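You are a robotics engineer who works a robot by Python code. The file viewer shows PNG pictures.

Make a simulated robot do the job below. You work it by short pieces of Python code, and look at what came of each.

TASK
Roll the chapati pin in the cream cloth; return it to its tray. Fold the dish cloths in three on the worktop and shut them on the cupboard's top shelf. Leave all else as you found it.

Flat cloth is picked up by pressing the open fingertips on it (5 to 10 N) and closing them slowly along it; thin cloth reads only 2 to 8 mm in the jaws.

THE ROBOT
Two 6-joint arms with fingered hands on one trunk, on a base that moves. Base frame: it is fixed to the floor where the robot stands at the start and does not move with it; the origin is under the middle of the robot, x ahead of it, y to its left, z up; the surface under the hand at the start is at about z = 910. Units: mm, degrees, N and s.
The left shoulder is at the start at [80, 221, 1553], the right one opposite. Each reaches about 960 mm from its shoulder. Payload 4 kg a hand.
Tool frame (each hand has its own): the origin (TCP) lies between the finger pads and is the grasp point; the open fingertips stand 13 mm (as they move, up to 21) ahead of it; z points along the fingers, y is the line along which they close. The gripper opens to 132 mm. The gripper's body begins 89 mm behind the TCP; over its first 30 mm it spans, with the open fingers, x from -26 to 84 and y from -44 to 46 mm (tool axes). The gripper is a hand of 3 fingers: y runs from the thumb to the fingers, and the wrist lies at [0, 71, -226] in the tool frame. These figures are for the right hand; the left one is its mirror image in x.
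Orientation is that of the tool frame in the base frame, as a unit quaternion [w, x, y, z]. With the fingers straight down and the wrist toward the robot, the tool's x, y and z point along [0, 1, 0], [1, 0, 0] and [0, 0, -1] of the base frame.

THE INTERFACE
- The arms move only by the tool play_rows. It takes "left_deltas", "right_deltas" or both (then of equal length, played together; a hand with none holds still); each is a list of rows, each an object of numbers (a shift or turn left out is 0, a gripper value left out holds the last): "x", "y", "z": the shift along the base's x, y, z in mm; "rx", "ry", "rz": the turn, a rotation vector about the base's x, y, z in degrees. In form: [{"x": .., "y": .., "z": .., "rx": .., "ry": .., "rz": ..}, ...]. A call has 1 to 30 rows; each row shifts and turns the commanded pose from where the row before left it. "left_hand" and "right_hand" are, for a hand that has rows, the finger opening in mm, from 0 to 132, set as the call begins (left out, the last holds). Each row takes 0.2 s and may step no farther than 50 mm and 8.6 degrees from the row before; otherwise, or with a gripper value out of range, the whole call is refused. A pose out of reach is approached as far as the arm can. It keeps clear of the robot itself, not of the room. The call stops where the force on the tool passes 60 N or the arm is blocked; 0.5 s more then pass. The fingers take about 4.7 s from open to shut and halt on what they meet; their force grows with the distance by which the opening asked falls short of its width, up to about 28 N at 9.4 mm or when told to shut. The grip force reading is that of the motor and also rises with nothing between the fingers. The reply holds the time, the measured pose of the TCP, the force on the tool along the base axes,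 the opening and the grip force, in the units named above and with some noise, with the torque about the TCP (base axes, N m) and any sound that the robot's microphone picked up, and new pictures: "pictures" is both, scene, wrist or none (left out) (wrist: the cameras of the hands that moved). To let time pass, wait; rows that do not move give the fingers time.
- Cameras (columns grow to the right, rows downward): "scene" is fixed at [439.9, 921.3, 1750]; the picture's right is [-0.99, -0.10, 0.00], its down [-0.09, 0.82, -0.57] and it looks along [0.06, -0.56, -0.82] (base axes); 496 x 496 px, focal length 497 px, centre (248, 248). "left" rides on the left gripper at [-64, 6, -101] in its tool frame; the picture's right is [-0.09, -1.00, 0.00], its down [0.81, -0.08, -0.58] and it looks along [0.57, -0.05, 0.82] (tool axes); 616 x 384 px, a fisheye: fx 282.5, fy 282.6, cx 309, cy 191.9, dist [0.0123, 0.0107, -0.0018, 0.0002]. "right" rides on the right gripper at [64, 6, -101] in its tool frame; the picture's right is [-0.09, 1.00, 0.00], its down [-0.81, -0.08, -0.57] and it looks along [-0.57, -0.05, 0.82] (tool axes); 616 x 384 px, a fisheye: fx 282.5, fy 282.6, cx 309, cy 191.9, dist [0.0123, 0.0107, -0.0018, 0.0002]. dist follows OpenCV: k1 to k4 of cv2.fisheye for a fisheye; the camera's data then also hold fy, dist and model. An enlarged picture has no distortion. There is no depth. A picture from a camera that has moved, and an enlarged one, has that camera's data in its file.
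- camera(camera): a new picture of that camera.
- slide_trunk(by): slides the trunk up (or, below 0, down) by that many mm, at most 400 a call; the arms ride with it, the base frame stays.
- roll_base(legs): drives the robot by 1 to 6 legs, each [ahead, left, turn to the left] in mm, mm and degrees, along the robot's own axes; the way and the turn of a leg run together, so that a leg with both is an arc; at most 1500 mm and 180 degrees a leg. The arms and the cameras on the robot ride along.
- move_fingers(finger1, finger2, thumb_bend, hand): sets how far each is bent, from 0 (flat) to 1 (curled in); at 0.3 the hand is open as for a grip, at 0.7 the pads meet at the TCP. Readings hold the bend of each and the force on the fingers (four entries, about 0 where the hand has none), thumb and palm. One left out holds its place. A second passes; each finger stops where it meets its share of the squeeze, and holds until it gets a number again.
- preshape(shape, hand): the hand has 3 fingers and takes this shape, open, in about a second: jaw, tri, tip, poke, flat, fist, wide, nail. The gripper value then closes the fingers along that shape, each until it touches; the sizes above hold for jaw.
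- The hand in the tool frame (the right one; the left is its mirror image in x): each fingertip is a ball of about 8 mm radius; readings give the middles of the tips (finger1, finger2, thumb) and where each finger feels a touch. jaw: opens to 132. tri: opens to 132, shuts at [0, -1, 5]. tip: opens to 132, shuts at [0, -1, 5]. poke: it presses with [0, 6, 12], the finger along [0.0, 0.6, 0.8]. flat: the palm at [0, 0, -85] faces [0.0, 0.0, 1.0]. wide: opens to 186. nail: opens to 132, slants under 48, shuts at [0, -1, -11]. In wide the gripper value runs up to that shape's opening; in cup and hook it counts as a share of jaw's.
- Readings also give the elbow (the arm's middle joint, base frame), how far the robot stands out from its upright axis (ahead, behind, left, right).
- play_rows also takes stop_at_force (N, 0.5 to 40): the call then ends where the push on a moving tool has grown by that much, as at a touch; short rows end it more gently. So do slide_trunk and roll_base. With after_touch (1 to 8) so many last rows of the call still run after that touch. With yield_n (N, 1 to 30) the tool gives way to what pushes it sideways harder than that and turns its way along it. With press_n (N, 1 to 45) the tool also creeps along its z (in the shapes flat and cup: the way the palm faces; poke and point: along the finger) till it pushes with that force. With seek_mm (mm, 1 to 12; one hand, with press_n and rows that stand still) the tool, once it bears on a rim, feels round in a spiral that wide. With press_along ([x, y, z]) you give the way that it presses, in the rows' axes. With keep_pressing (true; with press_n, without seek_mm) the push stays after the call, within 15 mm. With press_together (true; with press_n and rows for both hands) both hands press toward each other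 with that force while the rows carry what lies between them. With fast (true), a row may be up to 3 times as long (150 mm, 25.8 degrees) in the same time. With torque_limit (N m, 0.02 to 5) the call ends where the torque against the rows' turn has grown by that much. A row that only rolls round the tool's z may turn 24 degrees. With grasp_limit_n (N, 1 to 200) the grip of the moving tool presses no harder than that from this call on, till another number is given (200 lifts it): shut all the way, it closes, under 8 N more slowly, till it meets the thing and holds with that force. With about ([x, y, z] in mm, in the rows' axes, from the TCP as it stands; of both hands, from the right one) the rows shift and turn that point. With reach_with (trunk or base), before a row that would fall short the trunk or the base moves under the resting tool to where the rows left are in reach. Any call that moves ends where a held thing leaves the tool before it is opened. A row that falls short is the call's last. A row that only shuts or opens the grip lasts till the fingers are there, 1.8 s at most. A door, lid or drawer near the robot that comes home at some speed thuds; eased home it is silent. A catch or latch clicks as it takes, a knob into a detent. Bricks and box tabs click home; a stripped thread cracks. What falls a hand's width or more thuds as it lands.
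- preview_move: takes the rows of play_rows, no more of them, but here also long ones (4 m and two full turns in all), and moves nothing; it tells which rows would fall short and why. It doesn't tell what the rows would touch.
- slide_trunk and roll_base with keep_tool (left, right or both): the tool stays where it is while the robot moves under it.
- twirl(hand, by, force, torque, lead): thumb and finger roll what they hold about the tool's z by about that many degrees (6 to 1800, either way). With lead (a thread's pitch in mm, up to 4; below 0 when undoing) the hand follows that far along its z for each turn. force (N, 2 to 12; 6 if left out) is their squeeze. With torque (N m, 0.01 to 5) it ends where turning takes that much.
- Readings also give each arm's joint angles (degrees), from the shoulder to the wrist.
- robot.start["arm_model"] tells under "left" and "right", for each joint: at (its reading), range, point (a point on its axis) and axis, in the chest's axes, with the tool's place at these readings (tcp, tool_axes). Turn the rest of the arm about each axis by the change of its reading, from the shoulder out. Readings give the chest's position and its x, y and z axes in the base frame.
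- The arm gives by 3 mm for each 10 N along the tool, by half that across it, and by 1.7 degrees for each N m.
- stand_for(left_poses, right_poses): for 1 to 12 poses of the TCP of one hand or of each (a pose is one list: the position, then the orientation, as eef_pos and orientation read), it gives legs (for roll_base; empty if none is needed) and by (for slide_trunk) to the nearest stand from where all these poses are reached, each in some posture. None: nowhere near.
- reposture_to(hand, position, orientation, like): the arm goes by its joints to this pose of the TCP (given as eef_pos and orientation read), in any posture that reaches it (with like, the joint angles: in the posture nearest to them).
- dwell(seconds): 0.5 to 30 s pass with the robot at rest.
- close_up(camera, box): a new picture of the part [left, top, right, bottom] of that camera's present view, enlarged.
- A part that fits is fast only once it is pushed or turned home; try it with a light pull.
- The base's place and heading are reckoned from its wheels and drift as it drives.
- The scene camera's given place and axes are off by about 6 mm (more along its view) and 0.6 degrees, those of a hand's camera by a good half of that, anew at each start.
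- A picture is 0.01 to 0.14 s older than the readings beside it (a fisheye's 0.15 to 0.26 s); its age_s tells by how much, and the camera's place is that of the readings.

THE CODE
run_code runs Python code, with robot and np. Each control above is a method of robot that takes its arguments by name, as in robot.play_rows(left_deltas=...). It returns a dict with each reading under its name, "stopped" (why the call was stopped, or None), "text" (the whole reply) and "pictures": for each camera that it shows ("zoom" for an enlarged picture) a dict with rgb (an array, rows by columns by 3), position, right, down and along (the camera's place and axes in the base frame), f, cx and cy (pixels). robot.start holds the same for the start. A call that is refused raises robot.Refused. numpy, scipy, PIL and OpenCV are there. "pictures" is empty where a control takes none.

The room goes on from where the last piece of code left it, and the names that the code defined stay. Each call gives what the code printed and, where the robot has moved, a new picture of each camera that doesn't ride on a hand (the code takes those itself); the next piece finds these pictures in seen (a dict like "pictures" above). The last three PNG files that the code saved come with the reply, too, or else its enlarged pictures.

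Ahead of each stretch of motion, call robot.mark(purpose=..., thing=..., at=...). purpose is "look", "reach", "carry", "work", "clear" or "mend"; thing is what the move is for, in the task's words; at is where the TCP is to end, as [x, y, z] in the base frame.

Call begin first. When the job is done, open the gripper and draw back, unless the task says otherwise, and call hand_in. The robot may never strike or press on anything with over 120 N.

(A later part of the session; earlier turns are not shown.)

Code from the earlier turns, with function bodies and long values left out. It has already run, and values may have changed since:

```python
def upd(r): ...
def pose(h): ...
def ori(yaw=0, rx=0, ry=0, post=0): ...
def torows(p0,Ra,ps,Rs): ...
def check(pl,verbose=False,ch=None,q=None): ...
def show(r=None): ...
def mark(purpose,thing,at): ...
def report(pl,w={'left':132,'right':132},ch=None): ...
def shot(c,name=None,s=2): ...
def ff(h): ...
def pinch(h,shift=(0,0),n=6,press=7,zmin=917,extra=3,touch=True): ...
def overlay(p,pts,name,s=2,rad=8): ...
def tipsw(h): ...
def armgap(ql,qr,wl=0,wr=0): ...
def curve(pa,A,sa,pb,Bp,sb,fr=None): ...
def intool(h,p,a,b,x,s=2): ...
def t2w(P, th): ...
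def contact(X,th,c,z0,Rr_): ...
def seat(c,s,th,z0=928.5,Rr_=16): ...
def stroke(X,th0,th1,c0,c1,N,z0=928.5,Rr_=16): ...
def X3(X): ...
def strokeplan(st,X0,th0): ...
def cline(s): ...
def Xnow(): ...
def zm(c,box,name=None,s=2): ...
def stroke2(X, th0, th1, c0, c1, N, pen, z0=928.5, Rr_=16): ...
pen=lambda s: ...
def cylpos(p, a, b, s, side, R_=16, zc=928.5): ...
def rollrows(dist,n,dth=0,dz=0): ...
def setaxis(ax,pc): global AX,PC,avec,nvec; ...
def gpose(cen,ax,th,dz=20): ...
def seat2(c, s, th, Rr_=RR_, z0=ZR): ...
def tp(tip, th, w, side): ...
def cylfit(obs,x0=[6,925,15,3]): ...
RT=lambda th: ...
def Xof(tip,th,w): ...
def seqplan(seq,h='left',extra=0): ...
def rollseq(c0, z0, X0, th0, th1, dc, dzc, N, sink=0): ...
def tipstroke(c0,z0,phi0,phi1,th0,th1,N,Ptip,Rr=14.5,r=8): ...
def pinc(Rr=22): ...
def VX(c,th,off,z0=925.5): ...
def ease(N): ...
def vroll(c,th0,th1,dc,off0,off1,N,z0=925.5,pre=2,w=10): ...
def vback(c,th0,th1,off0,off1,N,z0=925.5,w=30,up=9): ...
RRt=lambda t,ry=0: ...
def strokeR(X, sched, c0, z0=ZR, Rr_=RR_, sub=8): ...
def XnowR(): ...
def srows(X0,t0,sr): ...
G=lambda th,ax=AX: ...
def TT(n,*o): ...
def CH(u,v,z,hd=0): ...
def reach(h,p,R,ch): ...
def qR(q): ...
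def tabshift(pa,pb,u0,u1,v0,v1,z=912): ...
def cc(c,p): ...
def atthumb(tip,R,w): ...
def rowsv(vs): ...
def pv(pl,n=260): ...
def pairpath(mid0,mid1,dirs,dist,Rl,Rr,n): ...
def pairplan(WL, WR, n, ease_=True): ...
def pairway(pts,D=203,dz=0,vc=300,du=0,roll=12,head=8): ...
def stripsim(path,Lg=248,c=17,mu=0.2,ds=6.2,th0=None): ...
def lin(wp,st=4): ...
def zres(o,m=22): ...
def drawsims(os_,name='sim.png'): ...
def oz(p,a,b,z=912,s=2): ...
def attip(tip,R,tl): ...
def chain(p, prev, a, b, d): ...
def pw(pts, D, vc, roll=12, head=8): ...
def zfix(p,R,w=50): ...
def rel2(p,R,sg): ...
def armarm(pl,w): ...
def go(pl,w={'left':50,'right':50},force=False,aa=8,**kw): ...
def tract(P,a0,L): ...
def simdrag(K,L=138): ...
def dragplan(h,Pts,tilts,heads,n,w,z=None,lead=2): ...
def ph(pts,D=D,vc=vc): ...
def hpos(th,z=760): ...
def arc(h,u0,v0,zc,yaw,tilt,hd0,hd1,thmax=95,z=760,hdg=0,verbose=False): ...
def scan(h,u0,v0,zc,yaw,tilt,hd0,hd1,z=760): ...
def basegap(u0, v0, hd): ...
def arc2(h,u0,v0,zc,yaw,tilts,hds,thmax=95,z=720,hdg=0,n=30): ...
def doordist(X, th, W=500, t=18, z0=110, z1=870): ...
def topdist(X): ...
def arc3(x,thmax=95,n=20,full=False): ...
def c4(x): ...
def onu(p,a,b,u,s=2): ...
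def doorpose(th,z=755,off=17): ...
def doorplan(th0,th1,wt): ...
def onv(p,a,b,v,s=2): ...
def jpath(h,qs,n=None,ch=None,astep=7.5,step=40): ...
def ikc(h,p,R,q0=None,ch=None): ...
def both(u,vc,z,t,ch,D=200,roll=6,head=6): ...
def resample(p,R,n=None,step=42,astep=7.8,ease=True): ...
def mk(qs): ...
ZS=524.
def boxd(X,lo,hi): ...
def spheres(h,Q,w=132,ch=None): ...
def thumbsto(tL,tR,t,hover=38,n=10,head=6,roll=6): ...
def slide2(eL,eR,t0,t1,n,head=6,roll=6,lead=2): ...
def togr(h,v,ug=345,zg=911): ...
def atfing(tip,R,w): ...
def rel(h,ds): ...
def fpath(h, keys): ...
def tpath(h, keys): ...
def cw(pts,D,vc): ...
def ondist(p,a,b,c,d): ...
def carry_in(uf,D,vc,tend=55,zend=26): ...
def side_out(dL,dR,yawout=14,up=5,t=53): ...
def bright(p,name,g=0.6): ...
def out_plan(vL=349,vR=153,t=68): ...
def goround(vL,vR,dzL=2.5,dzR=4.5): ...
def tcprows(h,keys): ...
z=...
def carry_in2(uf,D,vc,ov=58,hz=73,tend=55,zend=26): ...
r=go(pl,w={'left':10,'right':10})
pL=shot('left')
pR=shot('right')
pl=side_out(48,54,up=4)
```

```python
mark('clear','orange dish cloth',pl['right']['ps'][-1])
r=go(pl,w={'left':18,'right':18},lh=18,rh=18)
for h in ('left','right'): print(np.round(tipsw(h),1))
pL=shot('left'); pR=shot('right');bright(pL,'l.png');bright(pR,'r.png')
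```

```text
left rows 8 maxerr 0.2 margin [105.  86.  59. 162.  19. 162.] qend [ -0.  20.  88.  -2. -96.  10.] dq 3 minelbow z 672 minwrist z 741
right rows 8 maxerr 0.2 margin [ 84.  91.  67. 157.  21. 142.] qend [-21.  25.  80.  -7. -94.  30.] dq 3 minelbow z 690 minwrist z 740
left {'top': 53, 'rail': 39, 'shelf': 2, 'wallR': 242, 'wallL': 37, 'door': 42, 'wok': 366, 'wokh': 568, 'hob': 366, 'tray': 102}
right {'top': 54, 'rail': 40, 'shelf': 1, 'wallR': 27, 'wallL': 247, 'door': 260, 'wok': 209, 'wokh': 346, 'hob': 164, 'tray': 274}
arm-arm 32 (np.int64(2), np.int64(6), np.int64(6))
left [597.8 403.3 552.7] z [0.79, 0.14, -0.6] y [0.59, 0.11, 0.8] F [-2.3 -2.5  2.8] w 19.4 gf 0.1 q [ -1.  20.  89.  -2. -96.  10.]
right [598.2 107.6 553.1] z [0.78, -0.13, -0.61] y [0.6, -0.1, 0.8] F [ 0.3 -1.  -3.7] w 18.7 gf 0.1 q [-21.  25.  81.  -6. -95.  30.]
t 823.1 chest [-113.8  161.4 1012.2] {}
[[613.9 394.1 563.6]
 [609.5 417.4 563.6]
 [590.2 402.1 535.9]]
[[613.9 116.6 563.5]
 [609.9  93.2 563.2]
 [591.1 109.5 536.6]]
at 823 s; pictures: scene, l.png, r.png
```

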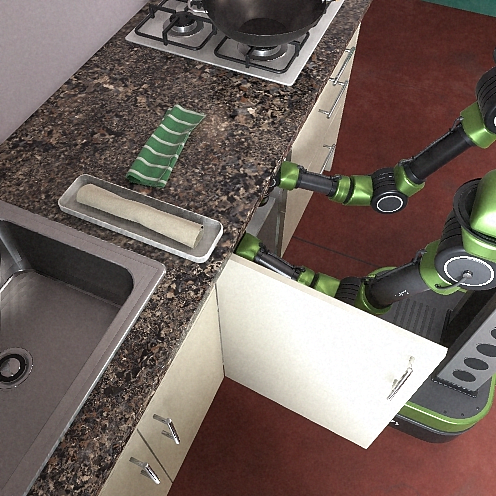

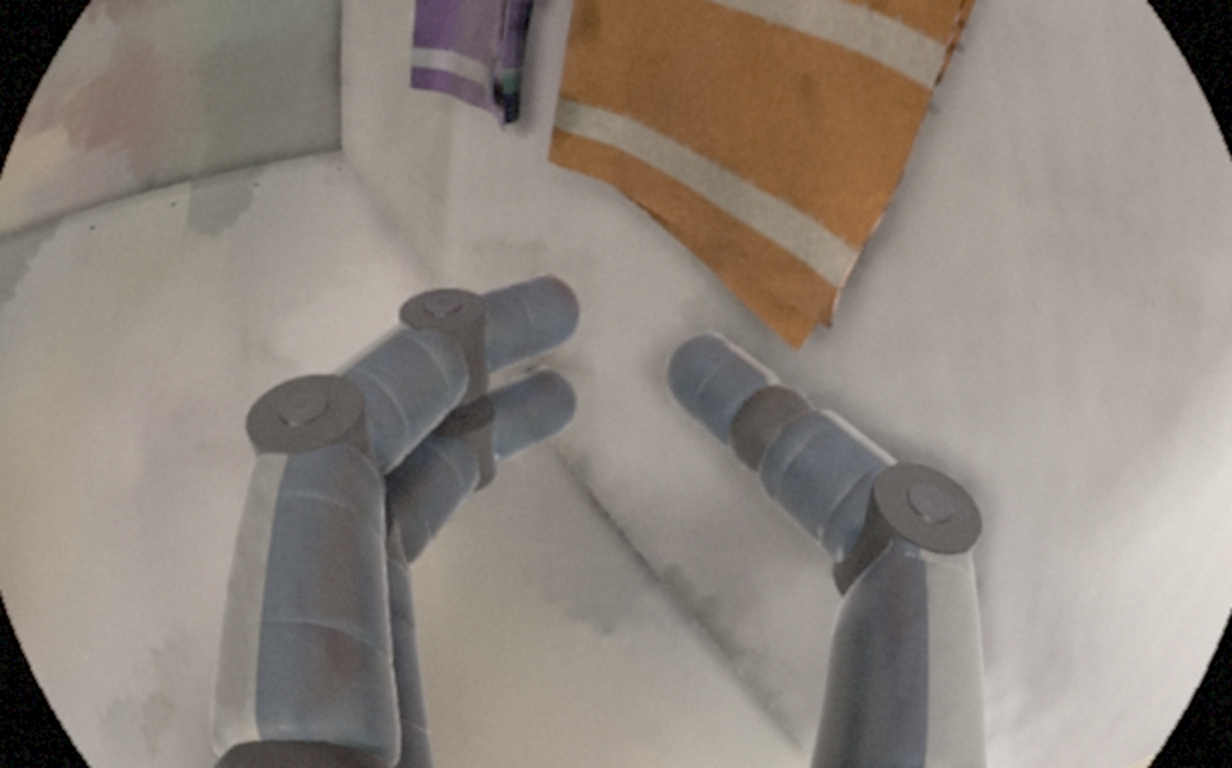

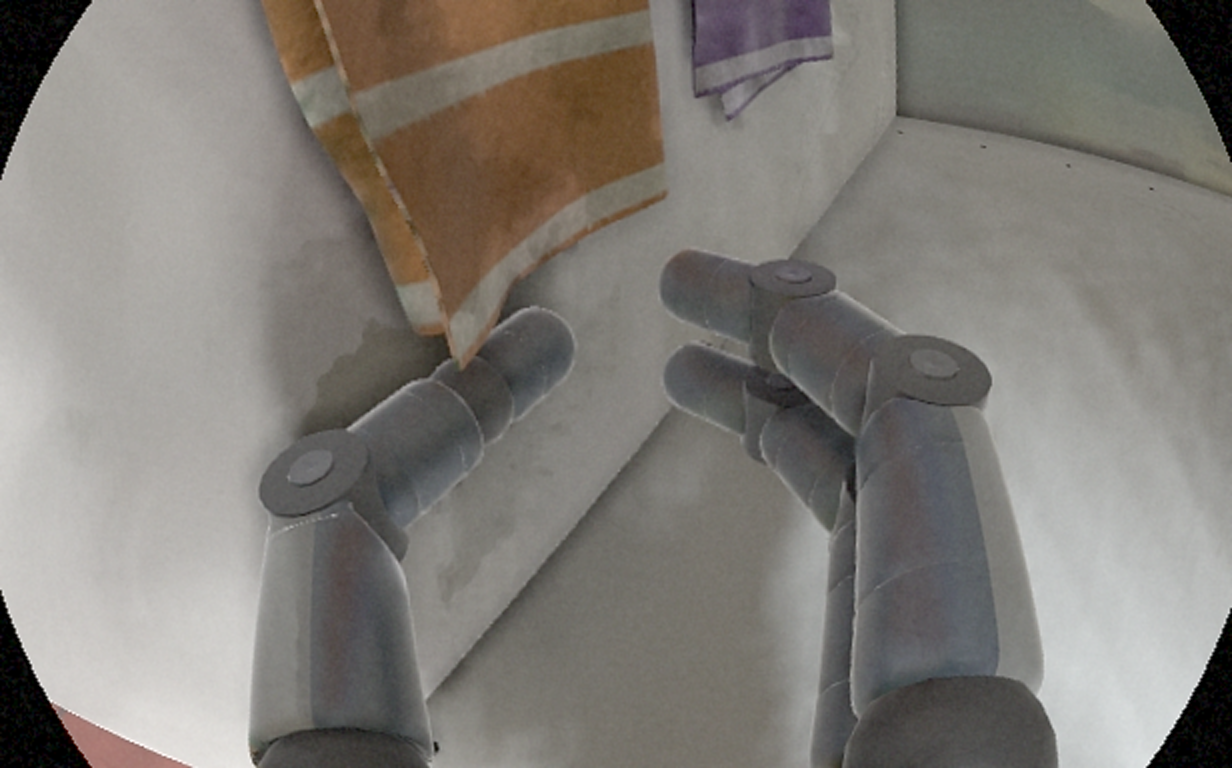

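```python
p0,R0_=pose('right')
f=np.array([.2,.55,.85,1])
ps_=np.array([p0+[-1*x,-13*x,0] for x in f]);Rs=np.array([ori(0,0,-53,-10-4*x) for x in f])
pl={'right':dict(ps=ps_,Rs=Rs,rows=torows(p0,R0_,ps_,Rs))}
mark('clear','orange dish cloth',ps_[-1])
r=go(pl,w={'left':18,'right':18})
pR=shot('right');bright(pR,'r.png')
```

```text
right rows 4 maxerr 0.1 margin [ 86.  91.  67. 157.  20. 139.] qend [-20.  25.  80.  -7. -95.  33.] dq 1 minelbow z 690 minwrist z 745
right {'top': 54, 'rail': 40, 'shelf': 4, 'wallR': 23, 'wallL': 284, 'door': 288, 'wok': 207, 'wokh': 346, 'hob': 161, 'tray': 293}
arm-arm 97 (np.int64(0), np.int64(6), np.int64(6))
left [597.7 403.3 552.7] z [0.78, 0.14, -0.6] y [0.59, 0.11, 0.8] F [-2.2 -2.6  2.8] w 19.4 gf 0.0 q [ -1.  20.  89.  -2. -96.  10.]
right [597.2  94.5 552.9] z [0.77, -0.2, -0.6] y [0.58, -0.15, 0.8] F [ 0.5 -0.8 -4.3] w 18.7 gf 0.0 q [-20.  25.  81.  -8. -95.  34.]
t 824.5 chest [-113.9  161.4 1012.2] {}
at 824 s; pictures: scene, r.png
```

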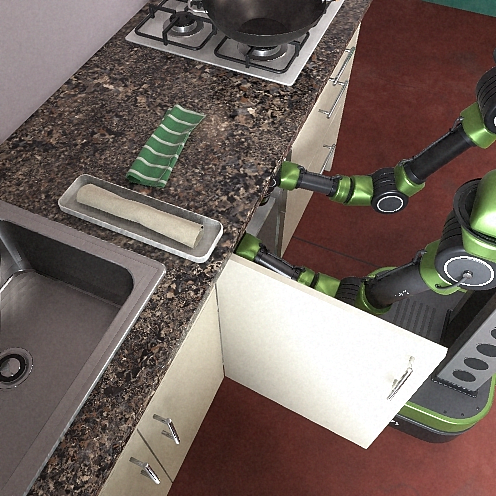

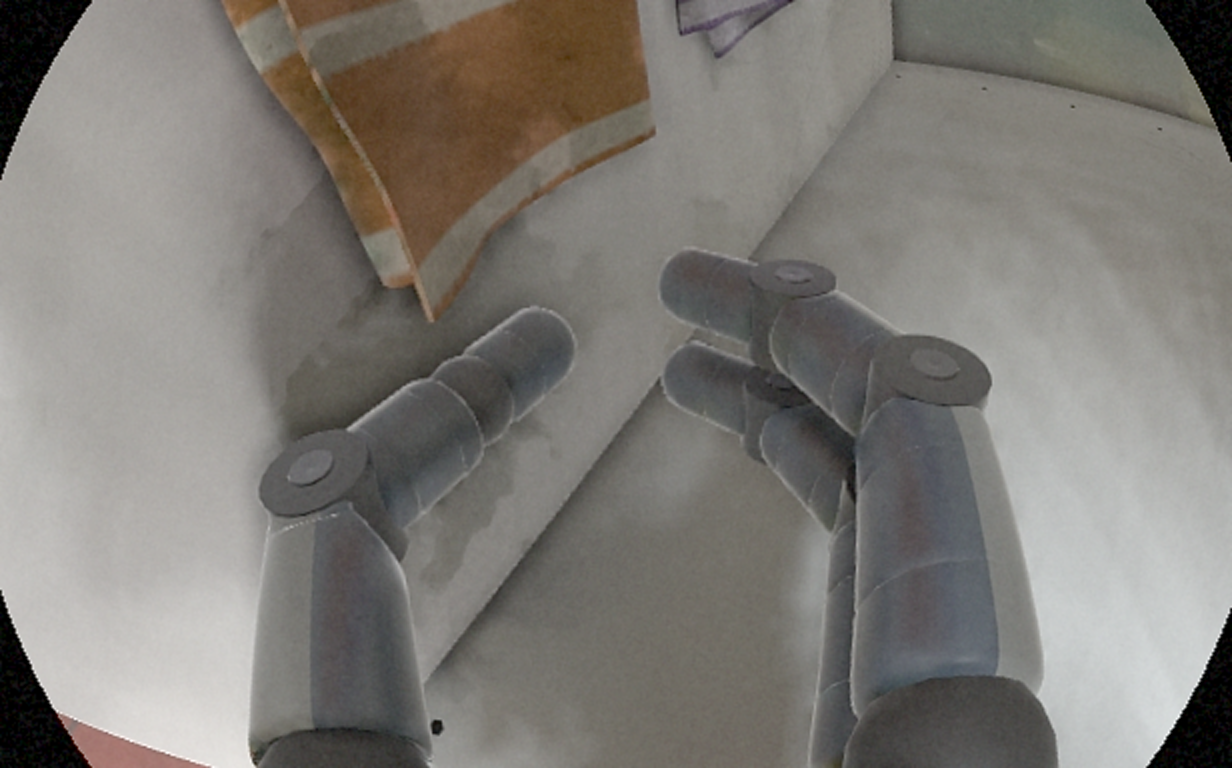

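```python
for v in (117,121,125): print('corner',np.round(onv(pR,432,322,v)))
for v in (123,127,131): print('fold end',np.round(onv(pR,392,286,v)))
print('far fold end',oz(pR,655,132,ZS+8),'near fold s2',oz(pR,250,45,ZS+4))
print('L corner',oz(pL,797,348,ZS+4),'L fold',oz(pL,830,325,ZS+3),'far',oz(pL,550,160,ZS+8),'purple',oz(pL,515,120,ZS+3))
pR1=pR
pl=out_plan();check(pl);report(pl,{'left':22,'right':22});print(np.round(pl['right']['ps']))
```

```text
corner [572. 117. 532.]
corner [570. 121. 538.]
corner [567. 125. 544.]
fold end [573. 123. 521.]
fold end [570. 127. 528.]
fold end [567. 131. 536.]
far fold end [653. 117. 532.] near fold s2 [569. 176. 528.]
L corner [575. 385. 528.] L fold [572. 376. 527.] far [666. 384. 532.] purple [698. 383. 527.]
left rows 10 maxerr 0.0 margin [105.  37.   7. 158.  15. 162.] qend [ -2. -29. 140.   6. -82.  -0.] dq 8 minelbow z 636 minwrist z 749
right rows 10 maxerr 0.0 margin [ 61.  50.  16. 149.  16. 132.] qend [-46. -16. 131. -15. -90.  40.] dq 8 minelbow z 636 minwrist z 748
left {'top': 35, 'rail': 25, 'shelf': 5, 'wallR': 255, 'wallL': 36, 'door': 38, 'wok': 376, 'wokh': 573, 'hob': 378, 'tray': 86}
right {'top': 35, 'rail': 26, 'shelf': 6, 'wallR': 25, 'wallL': 265, 'door': 263, 'wok': 201, 'wokh': 347, 'hob': 157, 'tray': 284}
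arm-arm 45 (np.int64(9), np.int64(6), np.int64(6))
[[593.  94. 557.]
 [582.  95. 567.]
 [559. 103. 575.]
 [527. 119. 582.]
 [493. 136. 587.]
 [457. 148. 592.]
 [417. 150. 595.]
 [375. 152. 597.]
 [338. 153. 599.]
 [325. 153. 600.]]
at 824 s; pictures: none, as the robot has not moved
```

```python
mark('clear','orange dish cloth',pl['right']['ps'][-1])
r=go(pl,w={'left':22,'right':22},lh=22,rh=22)
pL=shot('left'); pR=shot('right');bright(pL,'l.png');bright(pR,'r.png')
pLs2,pRs2=pL,pR
```

```text
left rows 10 maxerr 0.0 margin [105.  37.   7. 158.  15. 162.] qend [ -2. -29. 140.   6. -82.  -0.] dq 8 minelbow z 636 minwrist z 749
right rows 10 maxerr 0.0 margin [ 61.  50.  16. 149.  16. 132.] qend [-46. -16. 131. -15. -90.  40.] dq 8 minelbow z 636 minwrist z 748
left {'top': 35, 'rail': 25, 'shelf': 5, 'wallR': 255, 'wallL': 36, 'door': 38, 'wok': 376, 'wokh': 573, 'hob': 378, 'tray': 86}
right {'top': 35, 'rail': 26, 'shelf': 6, 'wallR': 25, 'wallL': 265, 'door': 263, 'wok': 201, 'wokh': 347, 'hob': 157, 'tray': 284}
arm-arm 45 (np.int64(9), np.int64(6), np.int64(6))
left [324.5 349.  600.4] z [0.92, -0.09, -0.38] y [0.38, 0.07, 0.92] F [-2.3 -2.9  2.3] w 23.1 gf 0.2 q [ -3. -30. 140.   5. -83.   1.]
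right [324.5 152.7 600.3] z [0.92, 0.11, -0.38] y [0.38, -0.07, 0.92] F [ 0.8 -2.4 -4.6] w 22.4 gf 0.1 q [-45. -16. 131. -14. -90.  40.]
t 827.3 chest [-116.2  161.2 1012.3] {}
at 827 s; pictures: scene, l.png, r.png
```

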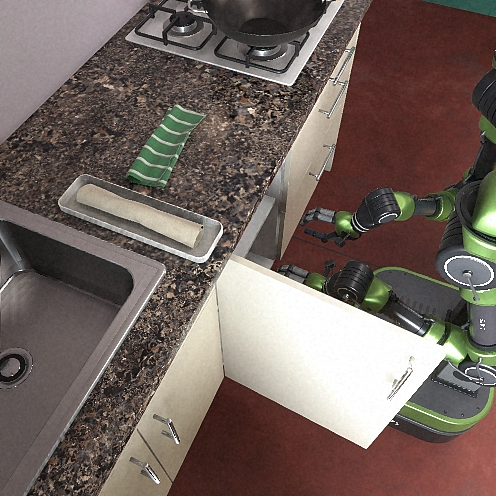

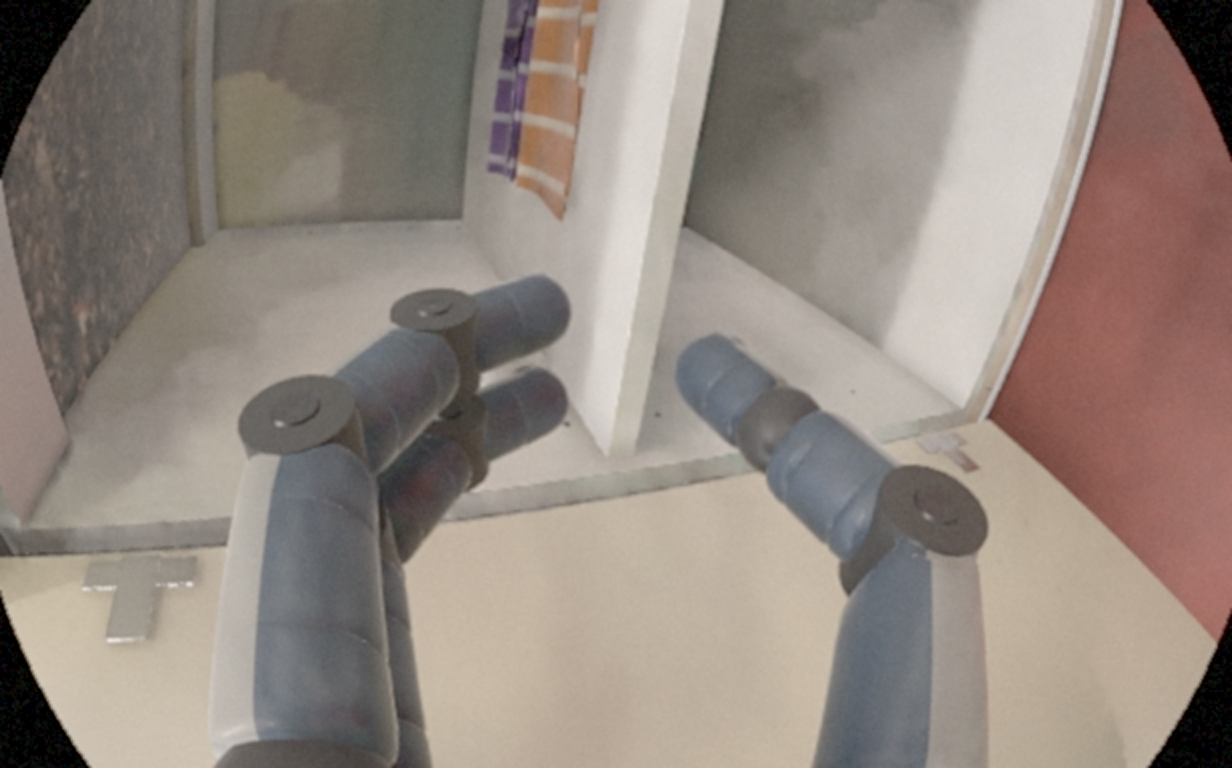

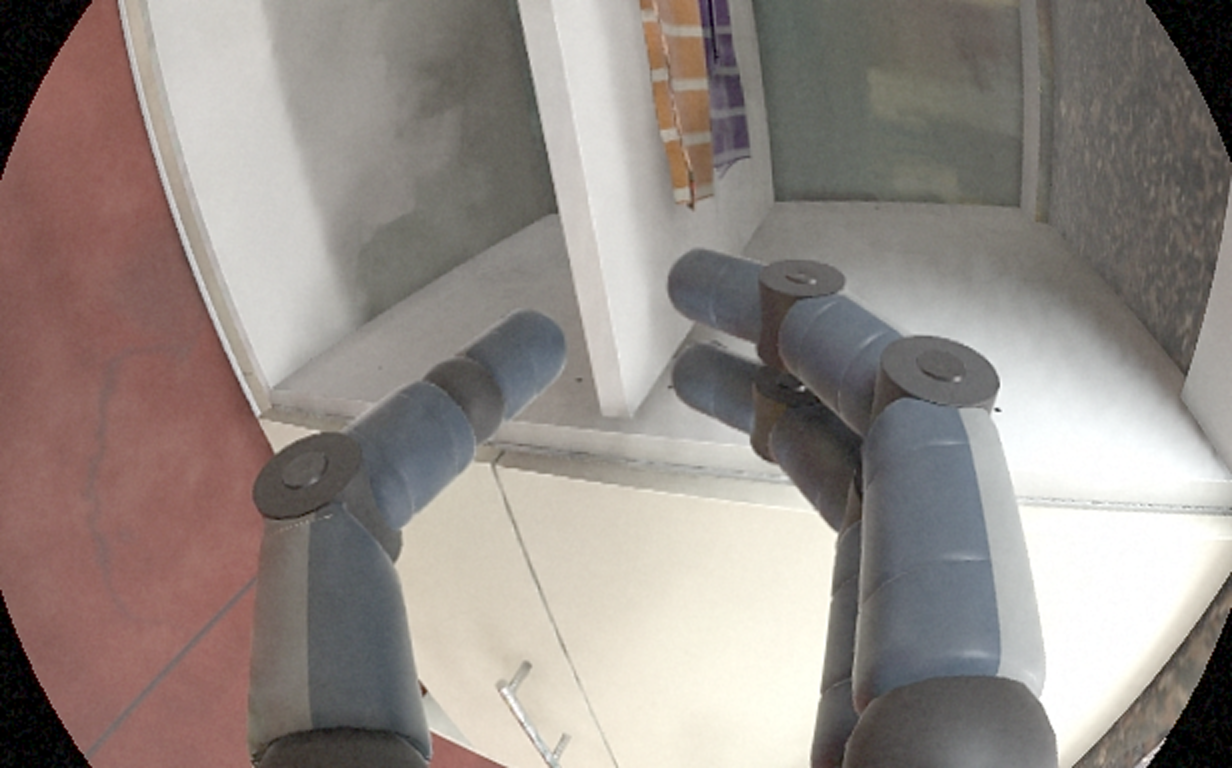

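```python
zl=zm('left',[220,0,370,130],'zl.png',s=1); zr=zm('right',[250,0,400,130],'zr.png',s=1)
for a,b in((563,218),(590,60),(597,5)): print('L orange',oz(pL,a,b,ZS+2))
for a,b in((676,203),(660,100),(642,5)): print('R orange',oz(pR,a,b,ZS+2))
for a,b in((610,452),(650,200),(688,5)): print('L shelf edge',oz(pL,a,b,ZS))
for a,b in((632,415),(588,200),(552,5)): print('R shelf edge',oz(pR,a,b,ZS))
mark('reach','green dish cloth',pose('right')[0]+[0,0,400])
r=upd(robot.slide_trunk(by=400));show(r)
z=zm('scene',[115,95,225,205],'z.png',s=2)
```

```text
L orange [577. 380. 526.]
L orange [569. 276. 526.]
L orange [572. 241. 526.]
R orange [584. 127. 526.]
R orange [581. 197. 526.]
R orange [576. 260. 526.]
L shelf edge [460. 483. 524.]
L shelf edge [466. 341. 524.]
L shelf edge [464. 248. 524.]
R shelf edge [472.  32. 524.]
R shelf edge [465. 157. 524.]
R shelf edge [465. 251. 524.]
left [325.4 349.2 999.6] z [0.92, -0.09, -0.38] y [0.38, 0.07, 0.92] F [-2.4 -2.4  2. ] w 23.1 gf 0.2 q [ -3. -30. 140.   5. -83.   1.]
right [325.4 153.5 998.9] z [0.92, 0.1, -0.37] y [0.38, -0.07, 0.92] F [ 0.4 -2.2 -5.6] w 22.4 gf 0.0 q [-45. -16. 131. -14. -90.  40.]
t 832.6 chest [-116.   161.2 1412.1] {}
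at 833 s; pictures: scene, zl.png, zr.png, z.png
```

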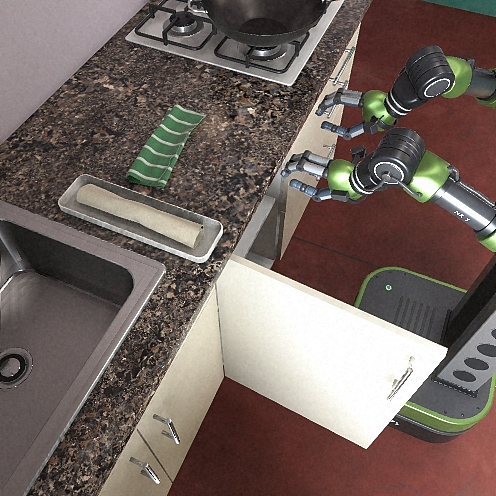

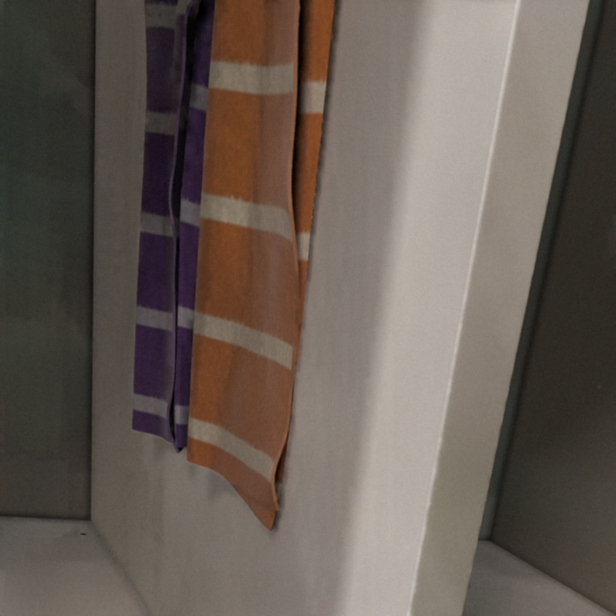

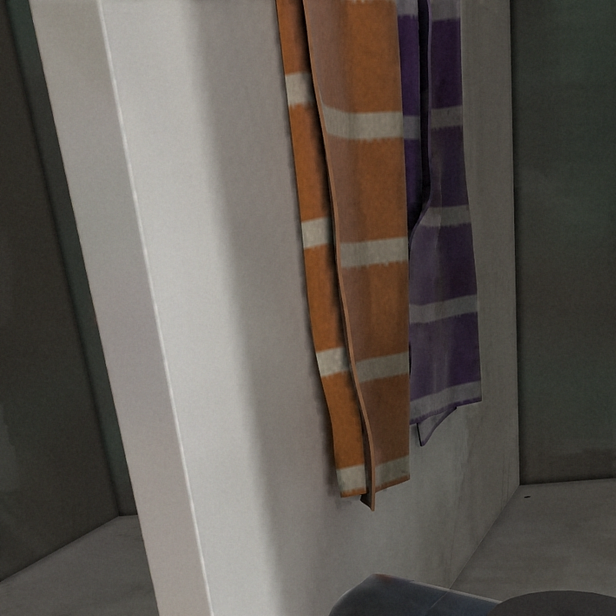

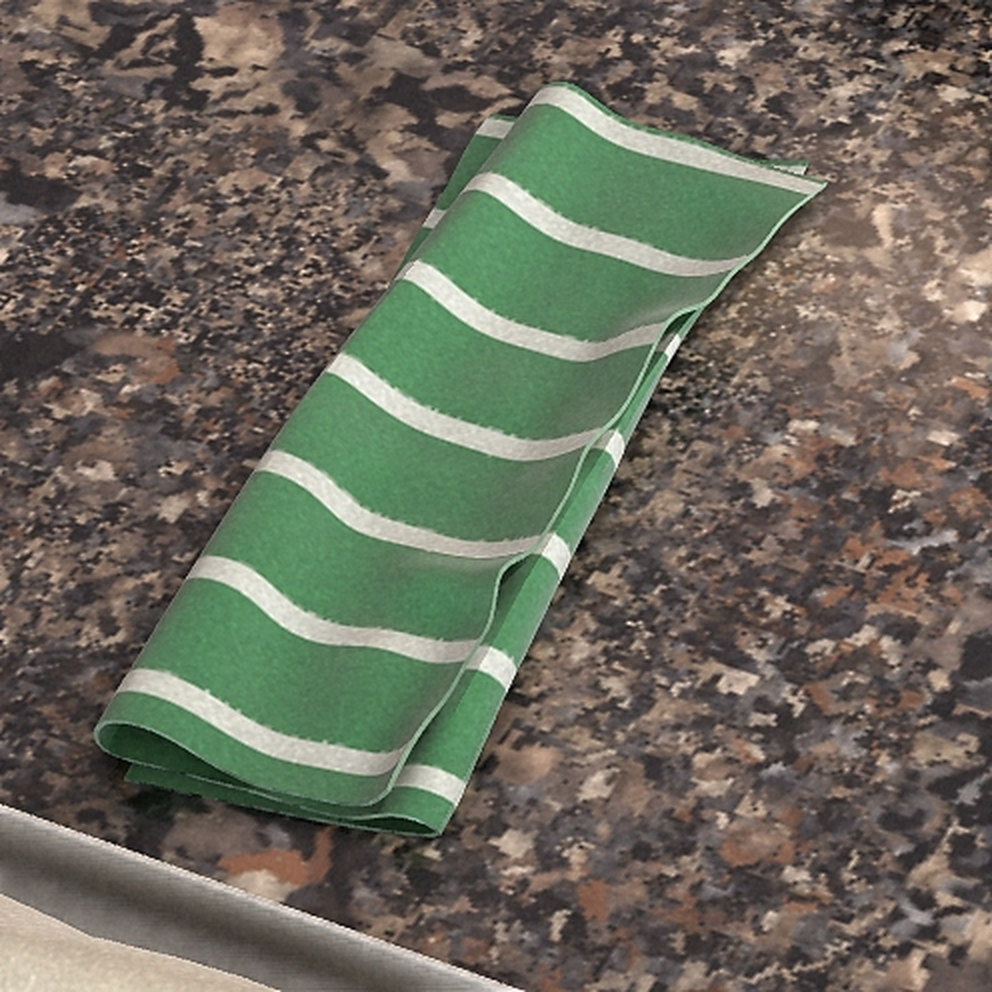

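```python
for n,a,b,zz in (('near fold L',440,833,914),('near fold s2',508,680,915),('near fold s3',566,566,915),('near fold s4',620,455,915),('near fold s5',677,347,915),('near fold R',806,165,914),('top hem L',382,803,918),('top hem s2',478,655,922),('top hem s6',742,264,918),('top hem R',826,183,916),('far fold L',97,735,922),('far fold R',560,85,922),('far hem L',127,780,913),('far hem R',492,117,913)):
    print(n,oz(z,a,b,zz))
```

```text
near fold L [596. 420. 914.]
near fold s2 [605. 369. 915.]
near fold s3 [611. 328. 915.]
near fold s4 [618. 287. 915.]
near fold s5 [623. 245. 915.]
near fold R [626. 165. 914.]
top hem L [612. 420. 918.]
top hem s2 [612. 370. 922.]
top hem s6 [621. 212. 918.]
top hem R [616. 171. 916.]
far fold L [684. 433. 922.]
far fold R [698. 172. 922.]
far hem L [676. 436. 913.]
far hem R [715. 182. 913.]
at 833 s; pictures: none, as the robot has not moved
```

```python
pl=thumbsto((632,391,920.8),(645,198,920.8),43)
mark('reach','green dish cloth',pl['right']['ps'][-1])
check(pl);report(pl,{'left':22,'right':22});pv(pl)
```

```text
left rows 14 maxerr 0.1 margin [104.  40.   9. 157.  16. 168.] qend [  3.  34.  66.   4. -98.  -4.] dq 9 minelbow z 1036 minwrist z 1150
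right rows 14 maxerr 0.2 margin [ 64.  52.  18. 151.  20. 134.] qend [-22.  47.  44.   3. -87.  20.] dq 11 minelbow z 1036 minwrist z 1150
left {'top': 0, 'rail': 59, 'shelf': 388, 'wallR': 315, 'wallL': 99, 'door': 134, 'wok': 301, 'wokh': 497, 'hob': 359, 'tray': 49}
right {'top': 0, 'rail': 67, 'shelf': 388, 'wallR': 157, 'wallL': 256, 'door': 290, 'wok': 120, 'wokh': 253, 'hob': 189, 'tray': 204}
arm-arm 39 (np.int64(13), np.int64(6), np.int64(6))
at 833 s; pictures: scene
```

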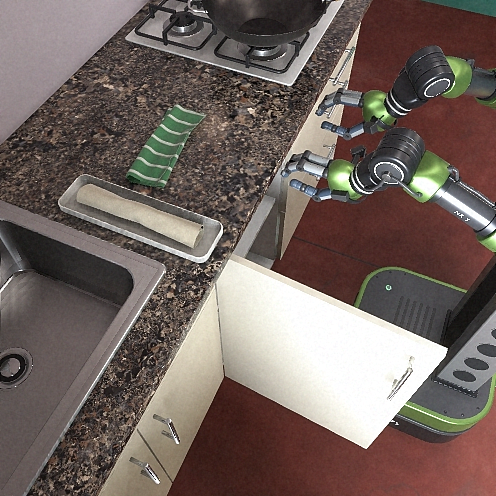

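```python
print(np.round([(p+R@[0,-20,4])[[0,2]] for p,R in zip(pl['left']['ps'],pl['left']['Rs'])]).tolist())
r=go(pl,w={'left':22,'right':22})
for h in ('left','right'): print(np.round(tipsw(h),1))
z=zm('scene',[115,95,225,205],'z.png',s=2);pL=shot('left','l.png'); pR=shot('right','r.png')
```

```text
[[333.0, 979.0], [365.0, 977.0], [400.0, 974.0], [435.0, 972.0], [471.0, 969.0], [506.0, 967.0], [542.0, 964.0], [577.0, 962.0], [610.0, 959.0], [625.0, 952.0], [627.0, 942.0], [630.0, 933.0], [631.0, 924.0], [632.0, 921.0]]
left rows 14 maxerr 0.1 margin [104.  40.   9. 157.  16. 168.] qend [  3.  34.  66.   4. -98.  -4.] dq 9 minelbow z 1036 minwrist z 1150
right rows 14 maxerr 0.2 margin [ 64.  52.  18. 151.  20. 134.] qend [-22.  47.  44.   3. -87.  20.] dq 11 minelbow z 1036 minwrist z 1150
left {'top': 0, 'rail': 59, 'shelf': 388, 'wallR': 315, 'wallL': 99, 'door': 134, 'wok': 301, 'wokh': 497, 'hob': 359, 'tray': 49}
right {'top': 0, 'rail': 67, 'shelf': 388, 'wallR': 157, 'wallL': 256, 'door': 290, 'wok': 120, 'wokh': 253, 'hob': 189, 'tray': 204}
arm-arm 39 (np.int64(13), np.int64(6), np.int64(6))
left [643.6 391.9 937.5] z [0.68, -0.07, -0.73] y [0.73, 0.03, 0.68] F [-2.9 -1.5  4.7] w 21.8 gf 0.0 q [  2.  33.  70.   4. -99.  -4.]
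right [656.8 197.3 938.4] z [0.68, 0.07, -0.73] y [0.73, -0.03, 0.68] F [ 1.  -0.8 -2.1] w 20.9 gf 0.1 q [-22.  45.  49.   3. -89.  21.]
t 836.8 chest [-112.   162.  1412.1] {}
[[660.6 380.4 947.3]
 [661.8 403.9 945.9]
 [631.6 391.2 921. ]]
[[673.4 209.5 948.3]
 [674.3 185.4 947.1]
 [644.9 198.1 922.1]]
at 837 s; pictures: scene, z.png, l.png, r.png
```

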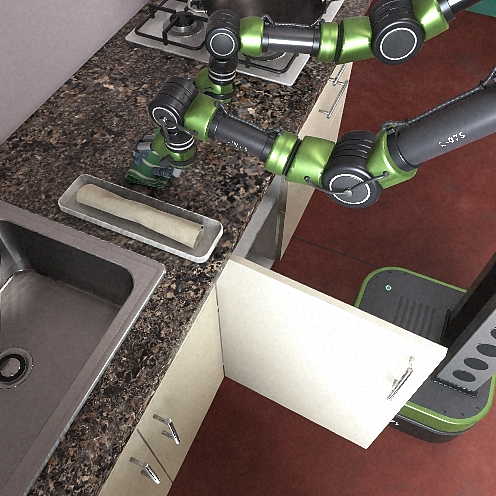

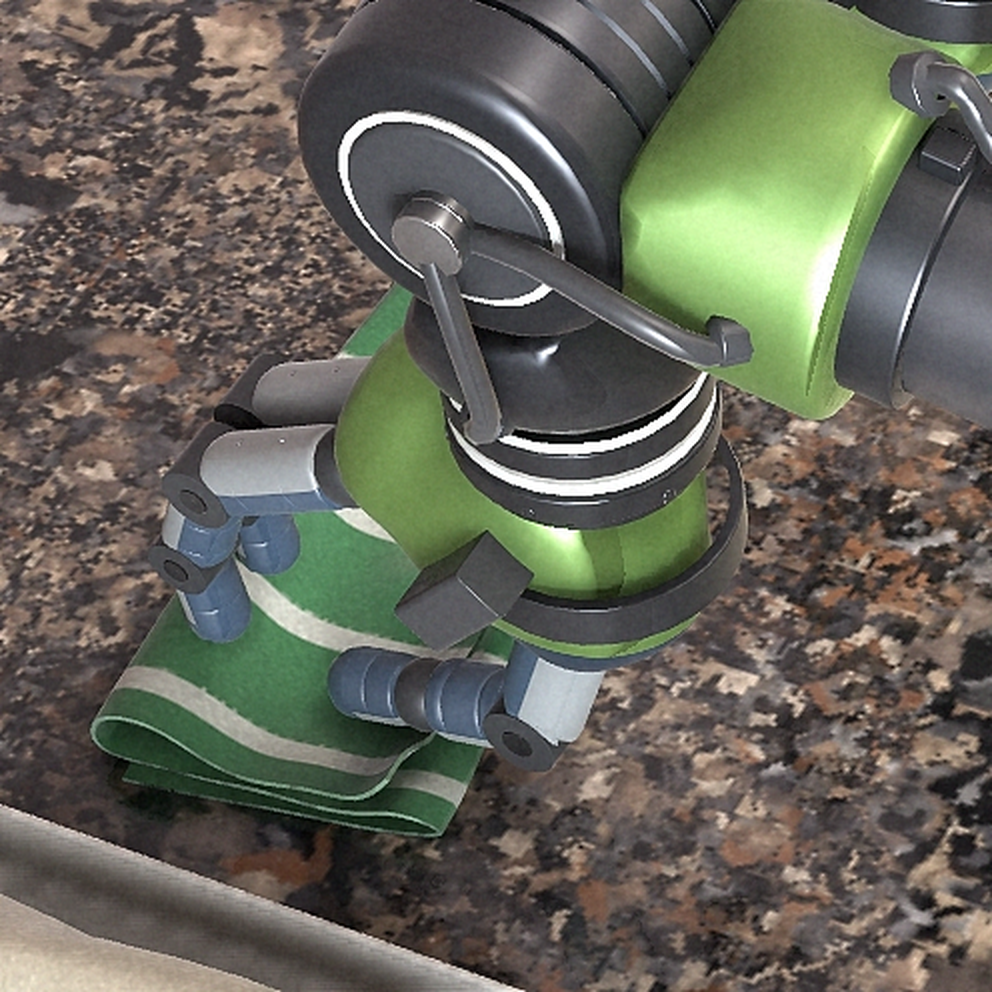

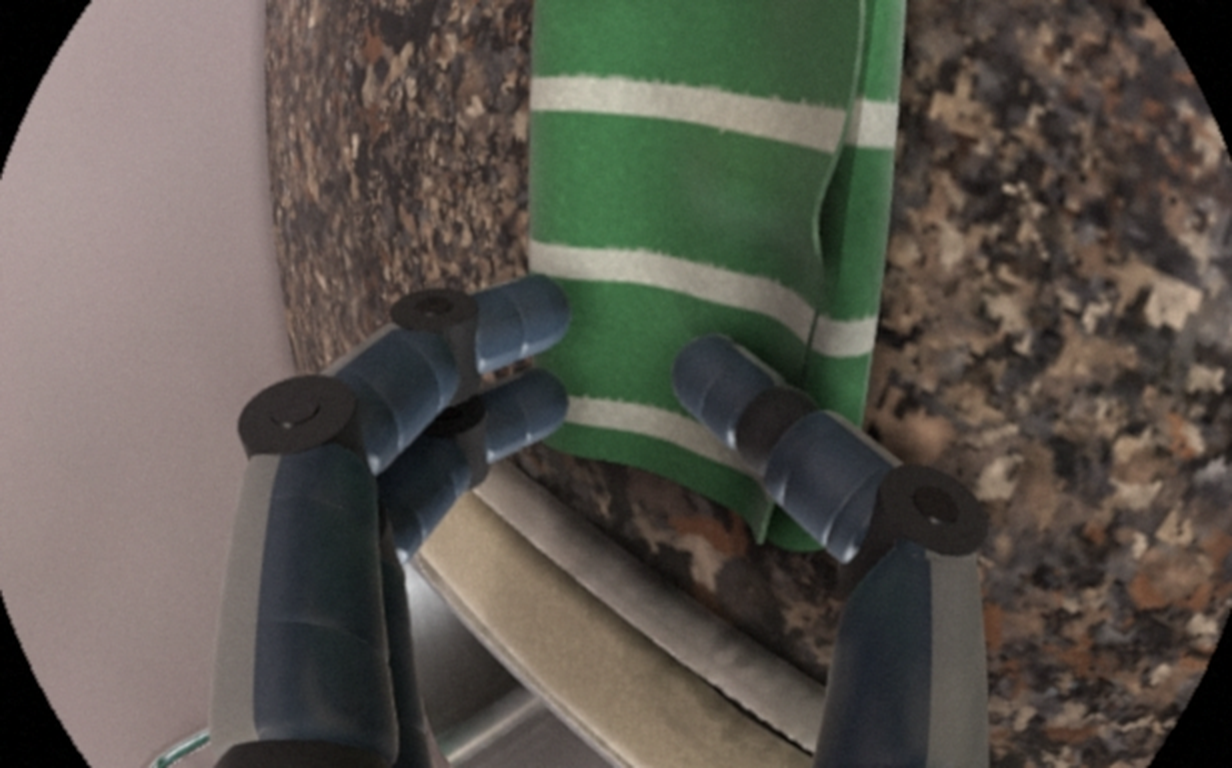

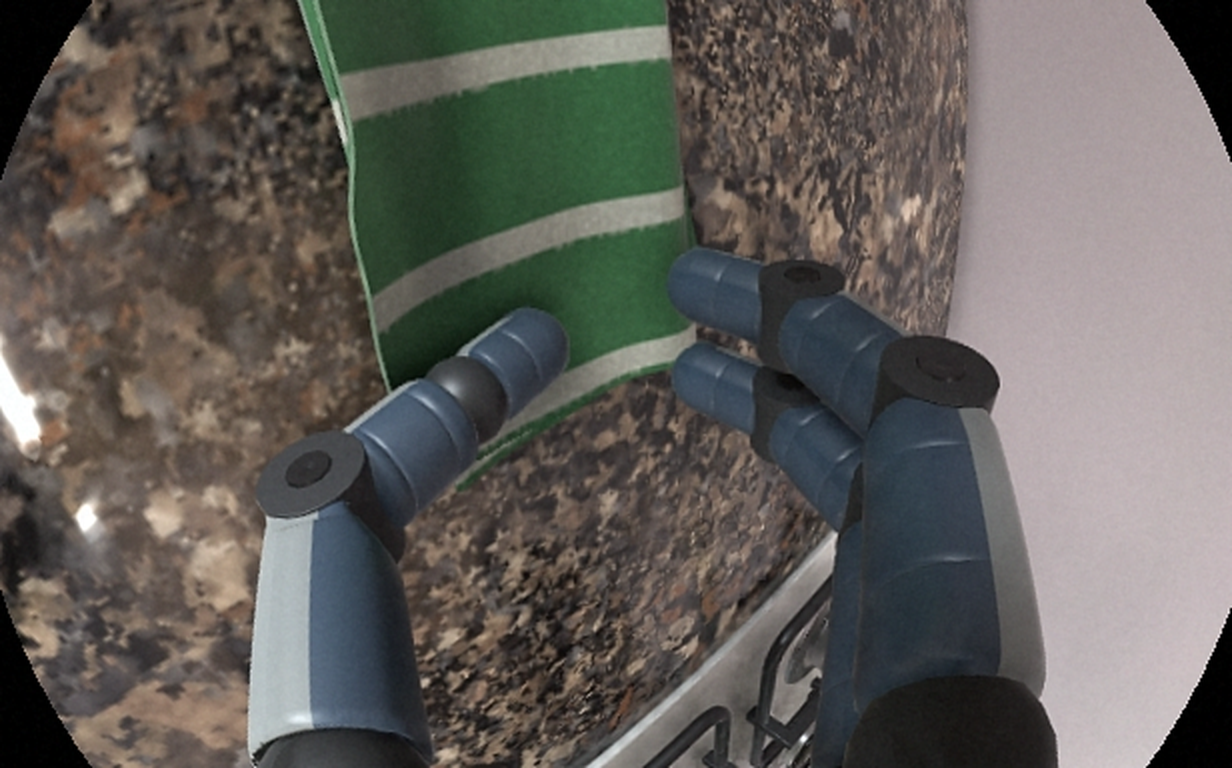

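```python
pl=slide2((417,353),(413,160),43,46,18)
mark('carry','green dish cloth',pl['right']['ps'][-1])
r=go(pl,w={'left':22,'right':22},press_n=8,press_along=[0,0,-1])
for h in ('left','right'): print(np.round(tipsw(h),1))
z=zm('scene',[202,108,312,218],'z.png',s=2);pL=shot('left','l.png'); pR=shot('right','r.png')
```

```text
left rows 18 maxerr 0.2 margin [104.  64.  31. 159.   6. 168.] qend [  -2.   -2.  116.    5. -109.    1.] dq 4 minelbow z 1036 minwrist z 1145
right rows 18 maxerr 0.1 margin [ 77.  71.  38. 161.   8. 143.] qend [ -30.    5.  109.    1. -107.   29.] dq 6 minelbow z 1042 minwrist z 1146
left {'top': 0, 'rail': 32, 'shelf': 388, 'wallR': 289, 'wallL': 99, 'door': 124, 'wok': 297, 'wokh': 485, 'hob': 343, 'tray': 50}
right {'top': 1, 'rail': 33, 'shelf': 389, 'wallR': 127, 'wallL': 256, 'door': 278, 'wok': 120, 'wokh': 251, 'hob': 177, 'tray': 204}
arm-arm 38 (np.int64(8), np.int64(6), np.int64(6))
left [428.9 353.6 938. ] z [0.71, -0.08, -0.7] y [0.7, 0.03, 0.71] F [-0.7 -1.6  9.7] w 22.4 gf 0.1 q [  -2.   -2.  116.    5. -109.    1.]
right [425.7 159.1 939.6] z [0.72, 0.07, -0.69] y [0.69, -0.03, 0.72] F [ 3.5 -1.5 10.8] w 23.1 gf 0.1 q [ -30.    5.  109.    1. -106.   29.]
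t 841.0 chest [-115.7  161.5 1412.1] {}
[[445.4 342.2 948.6]
 [446.8 365.7 947.2]
 [417.7 353.  921. ]]
[[441.7 171.2 950.6]
 [442.7 147.2 949.2]
 [414.1 160.8 921.1]]
at 841 s; pictures: scene, z.png, l.png, r.png
```

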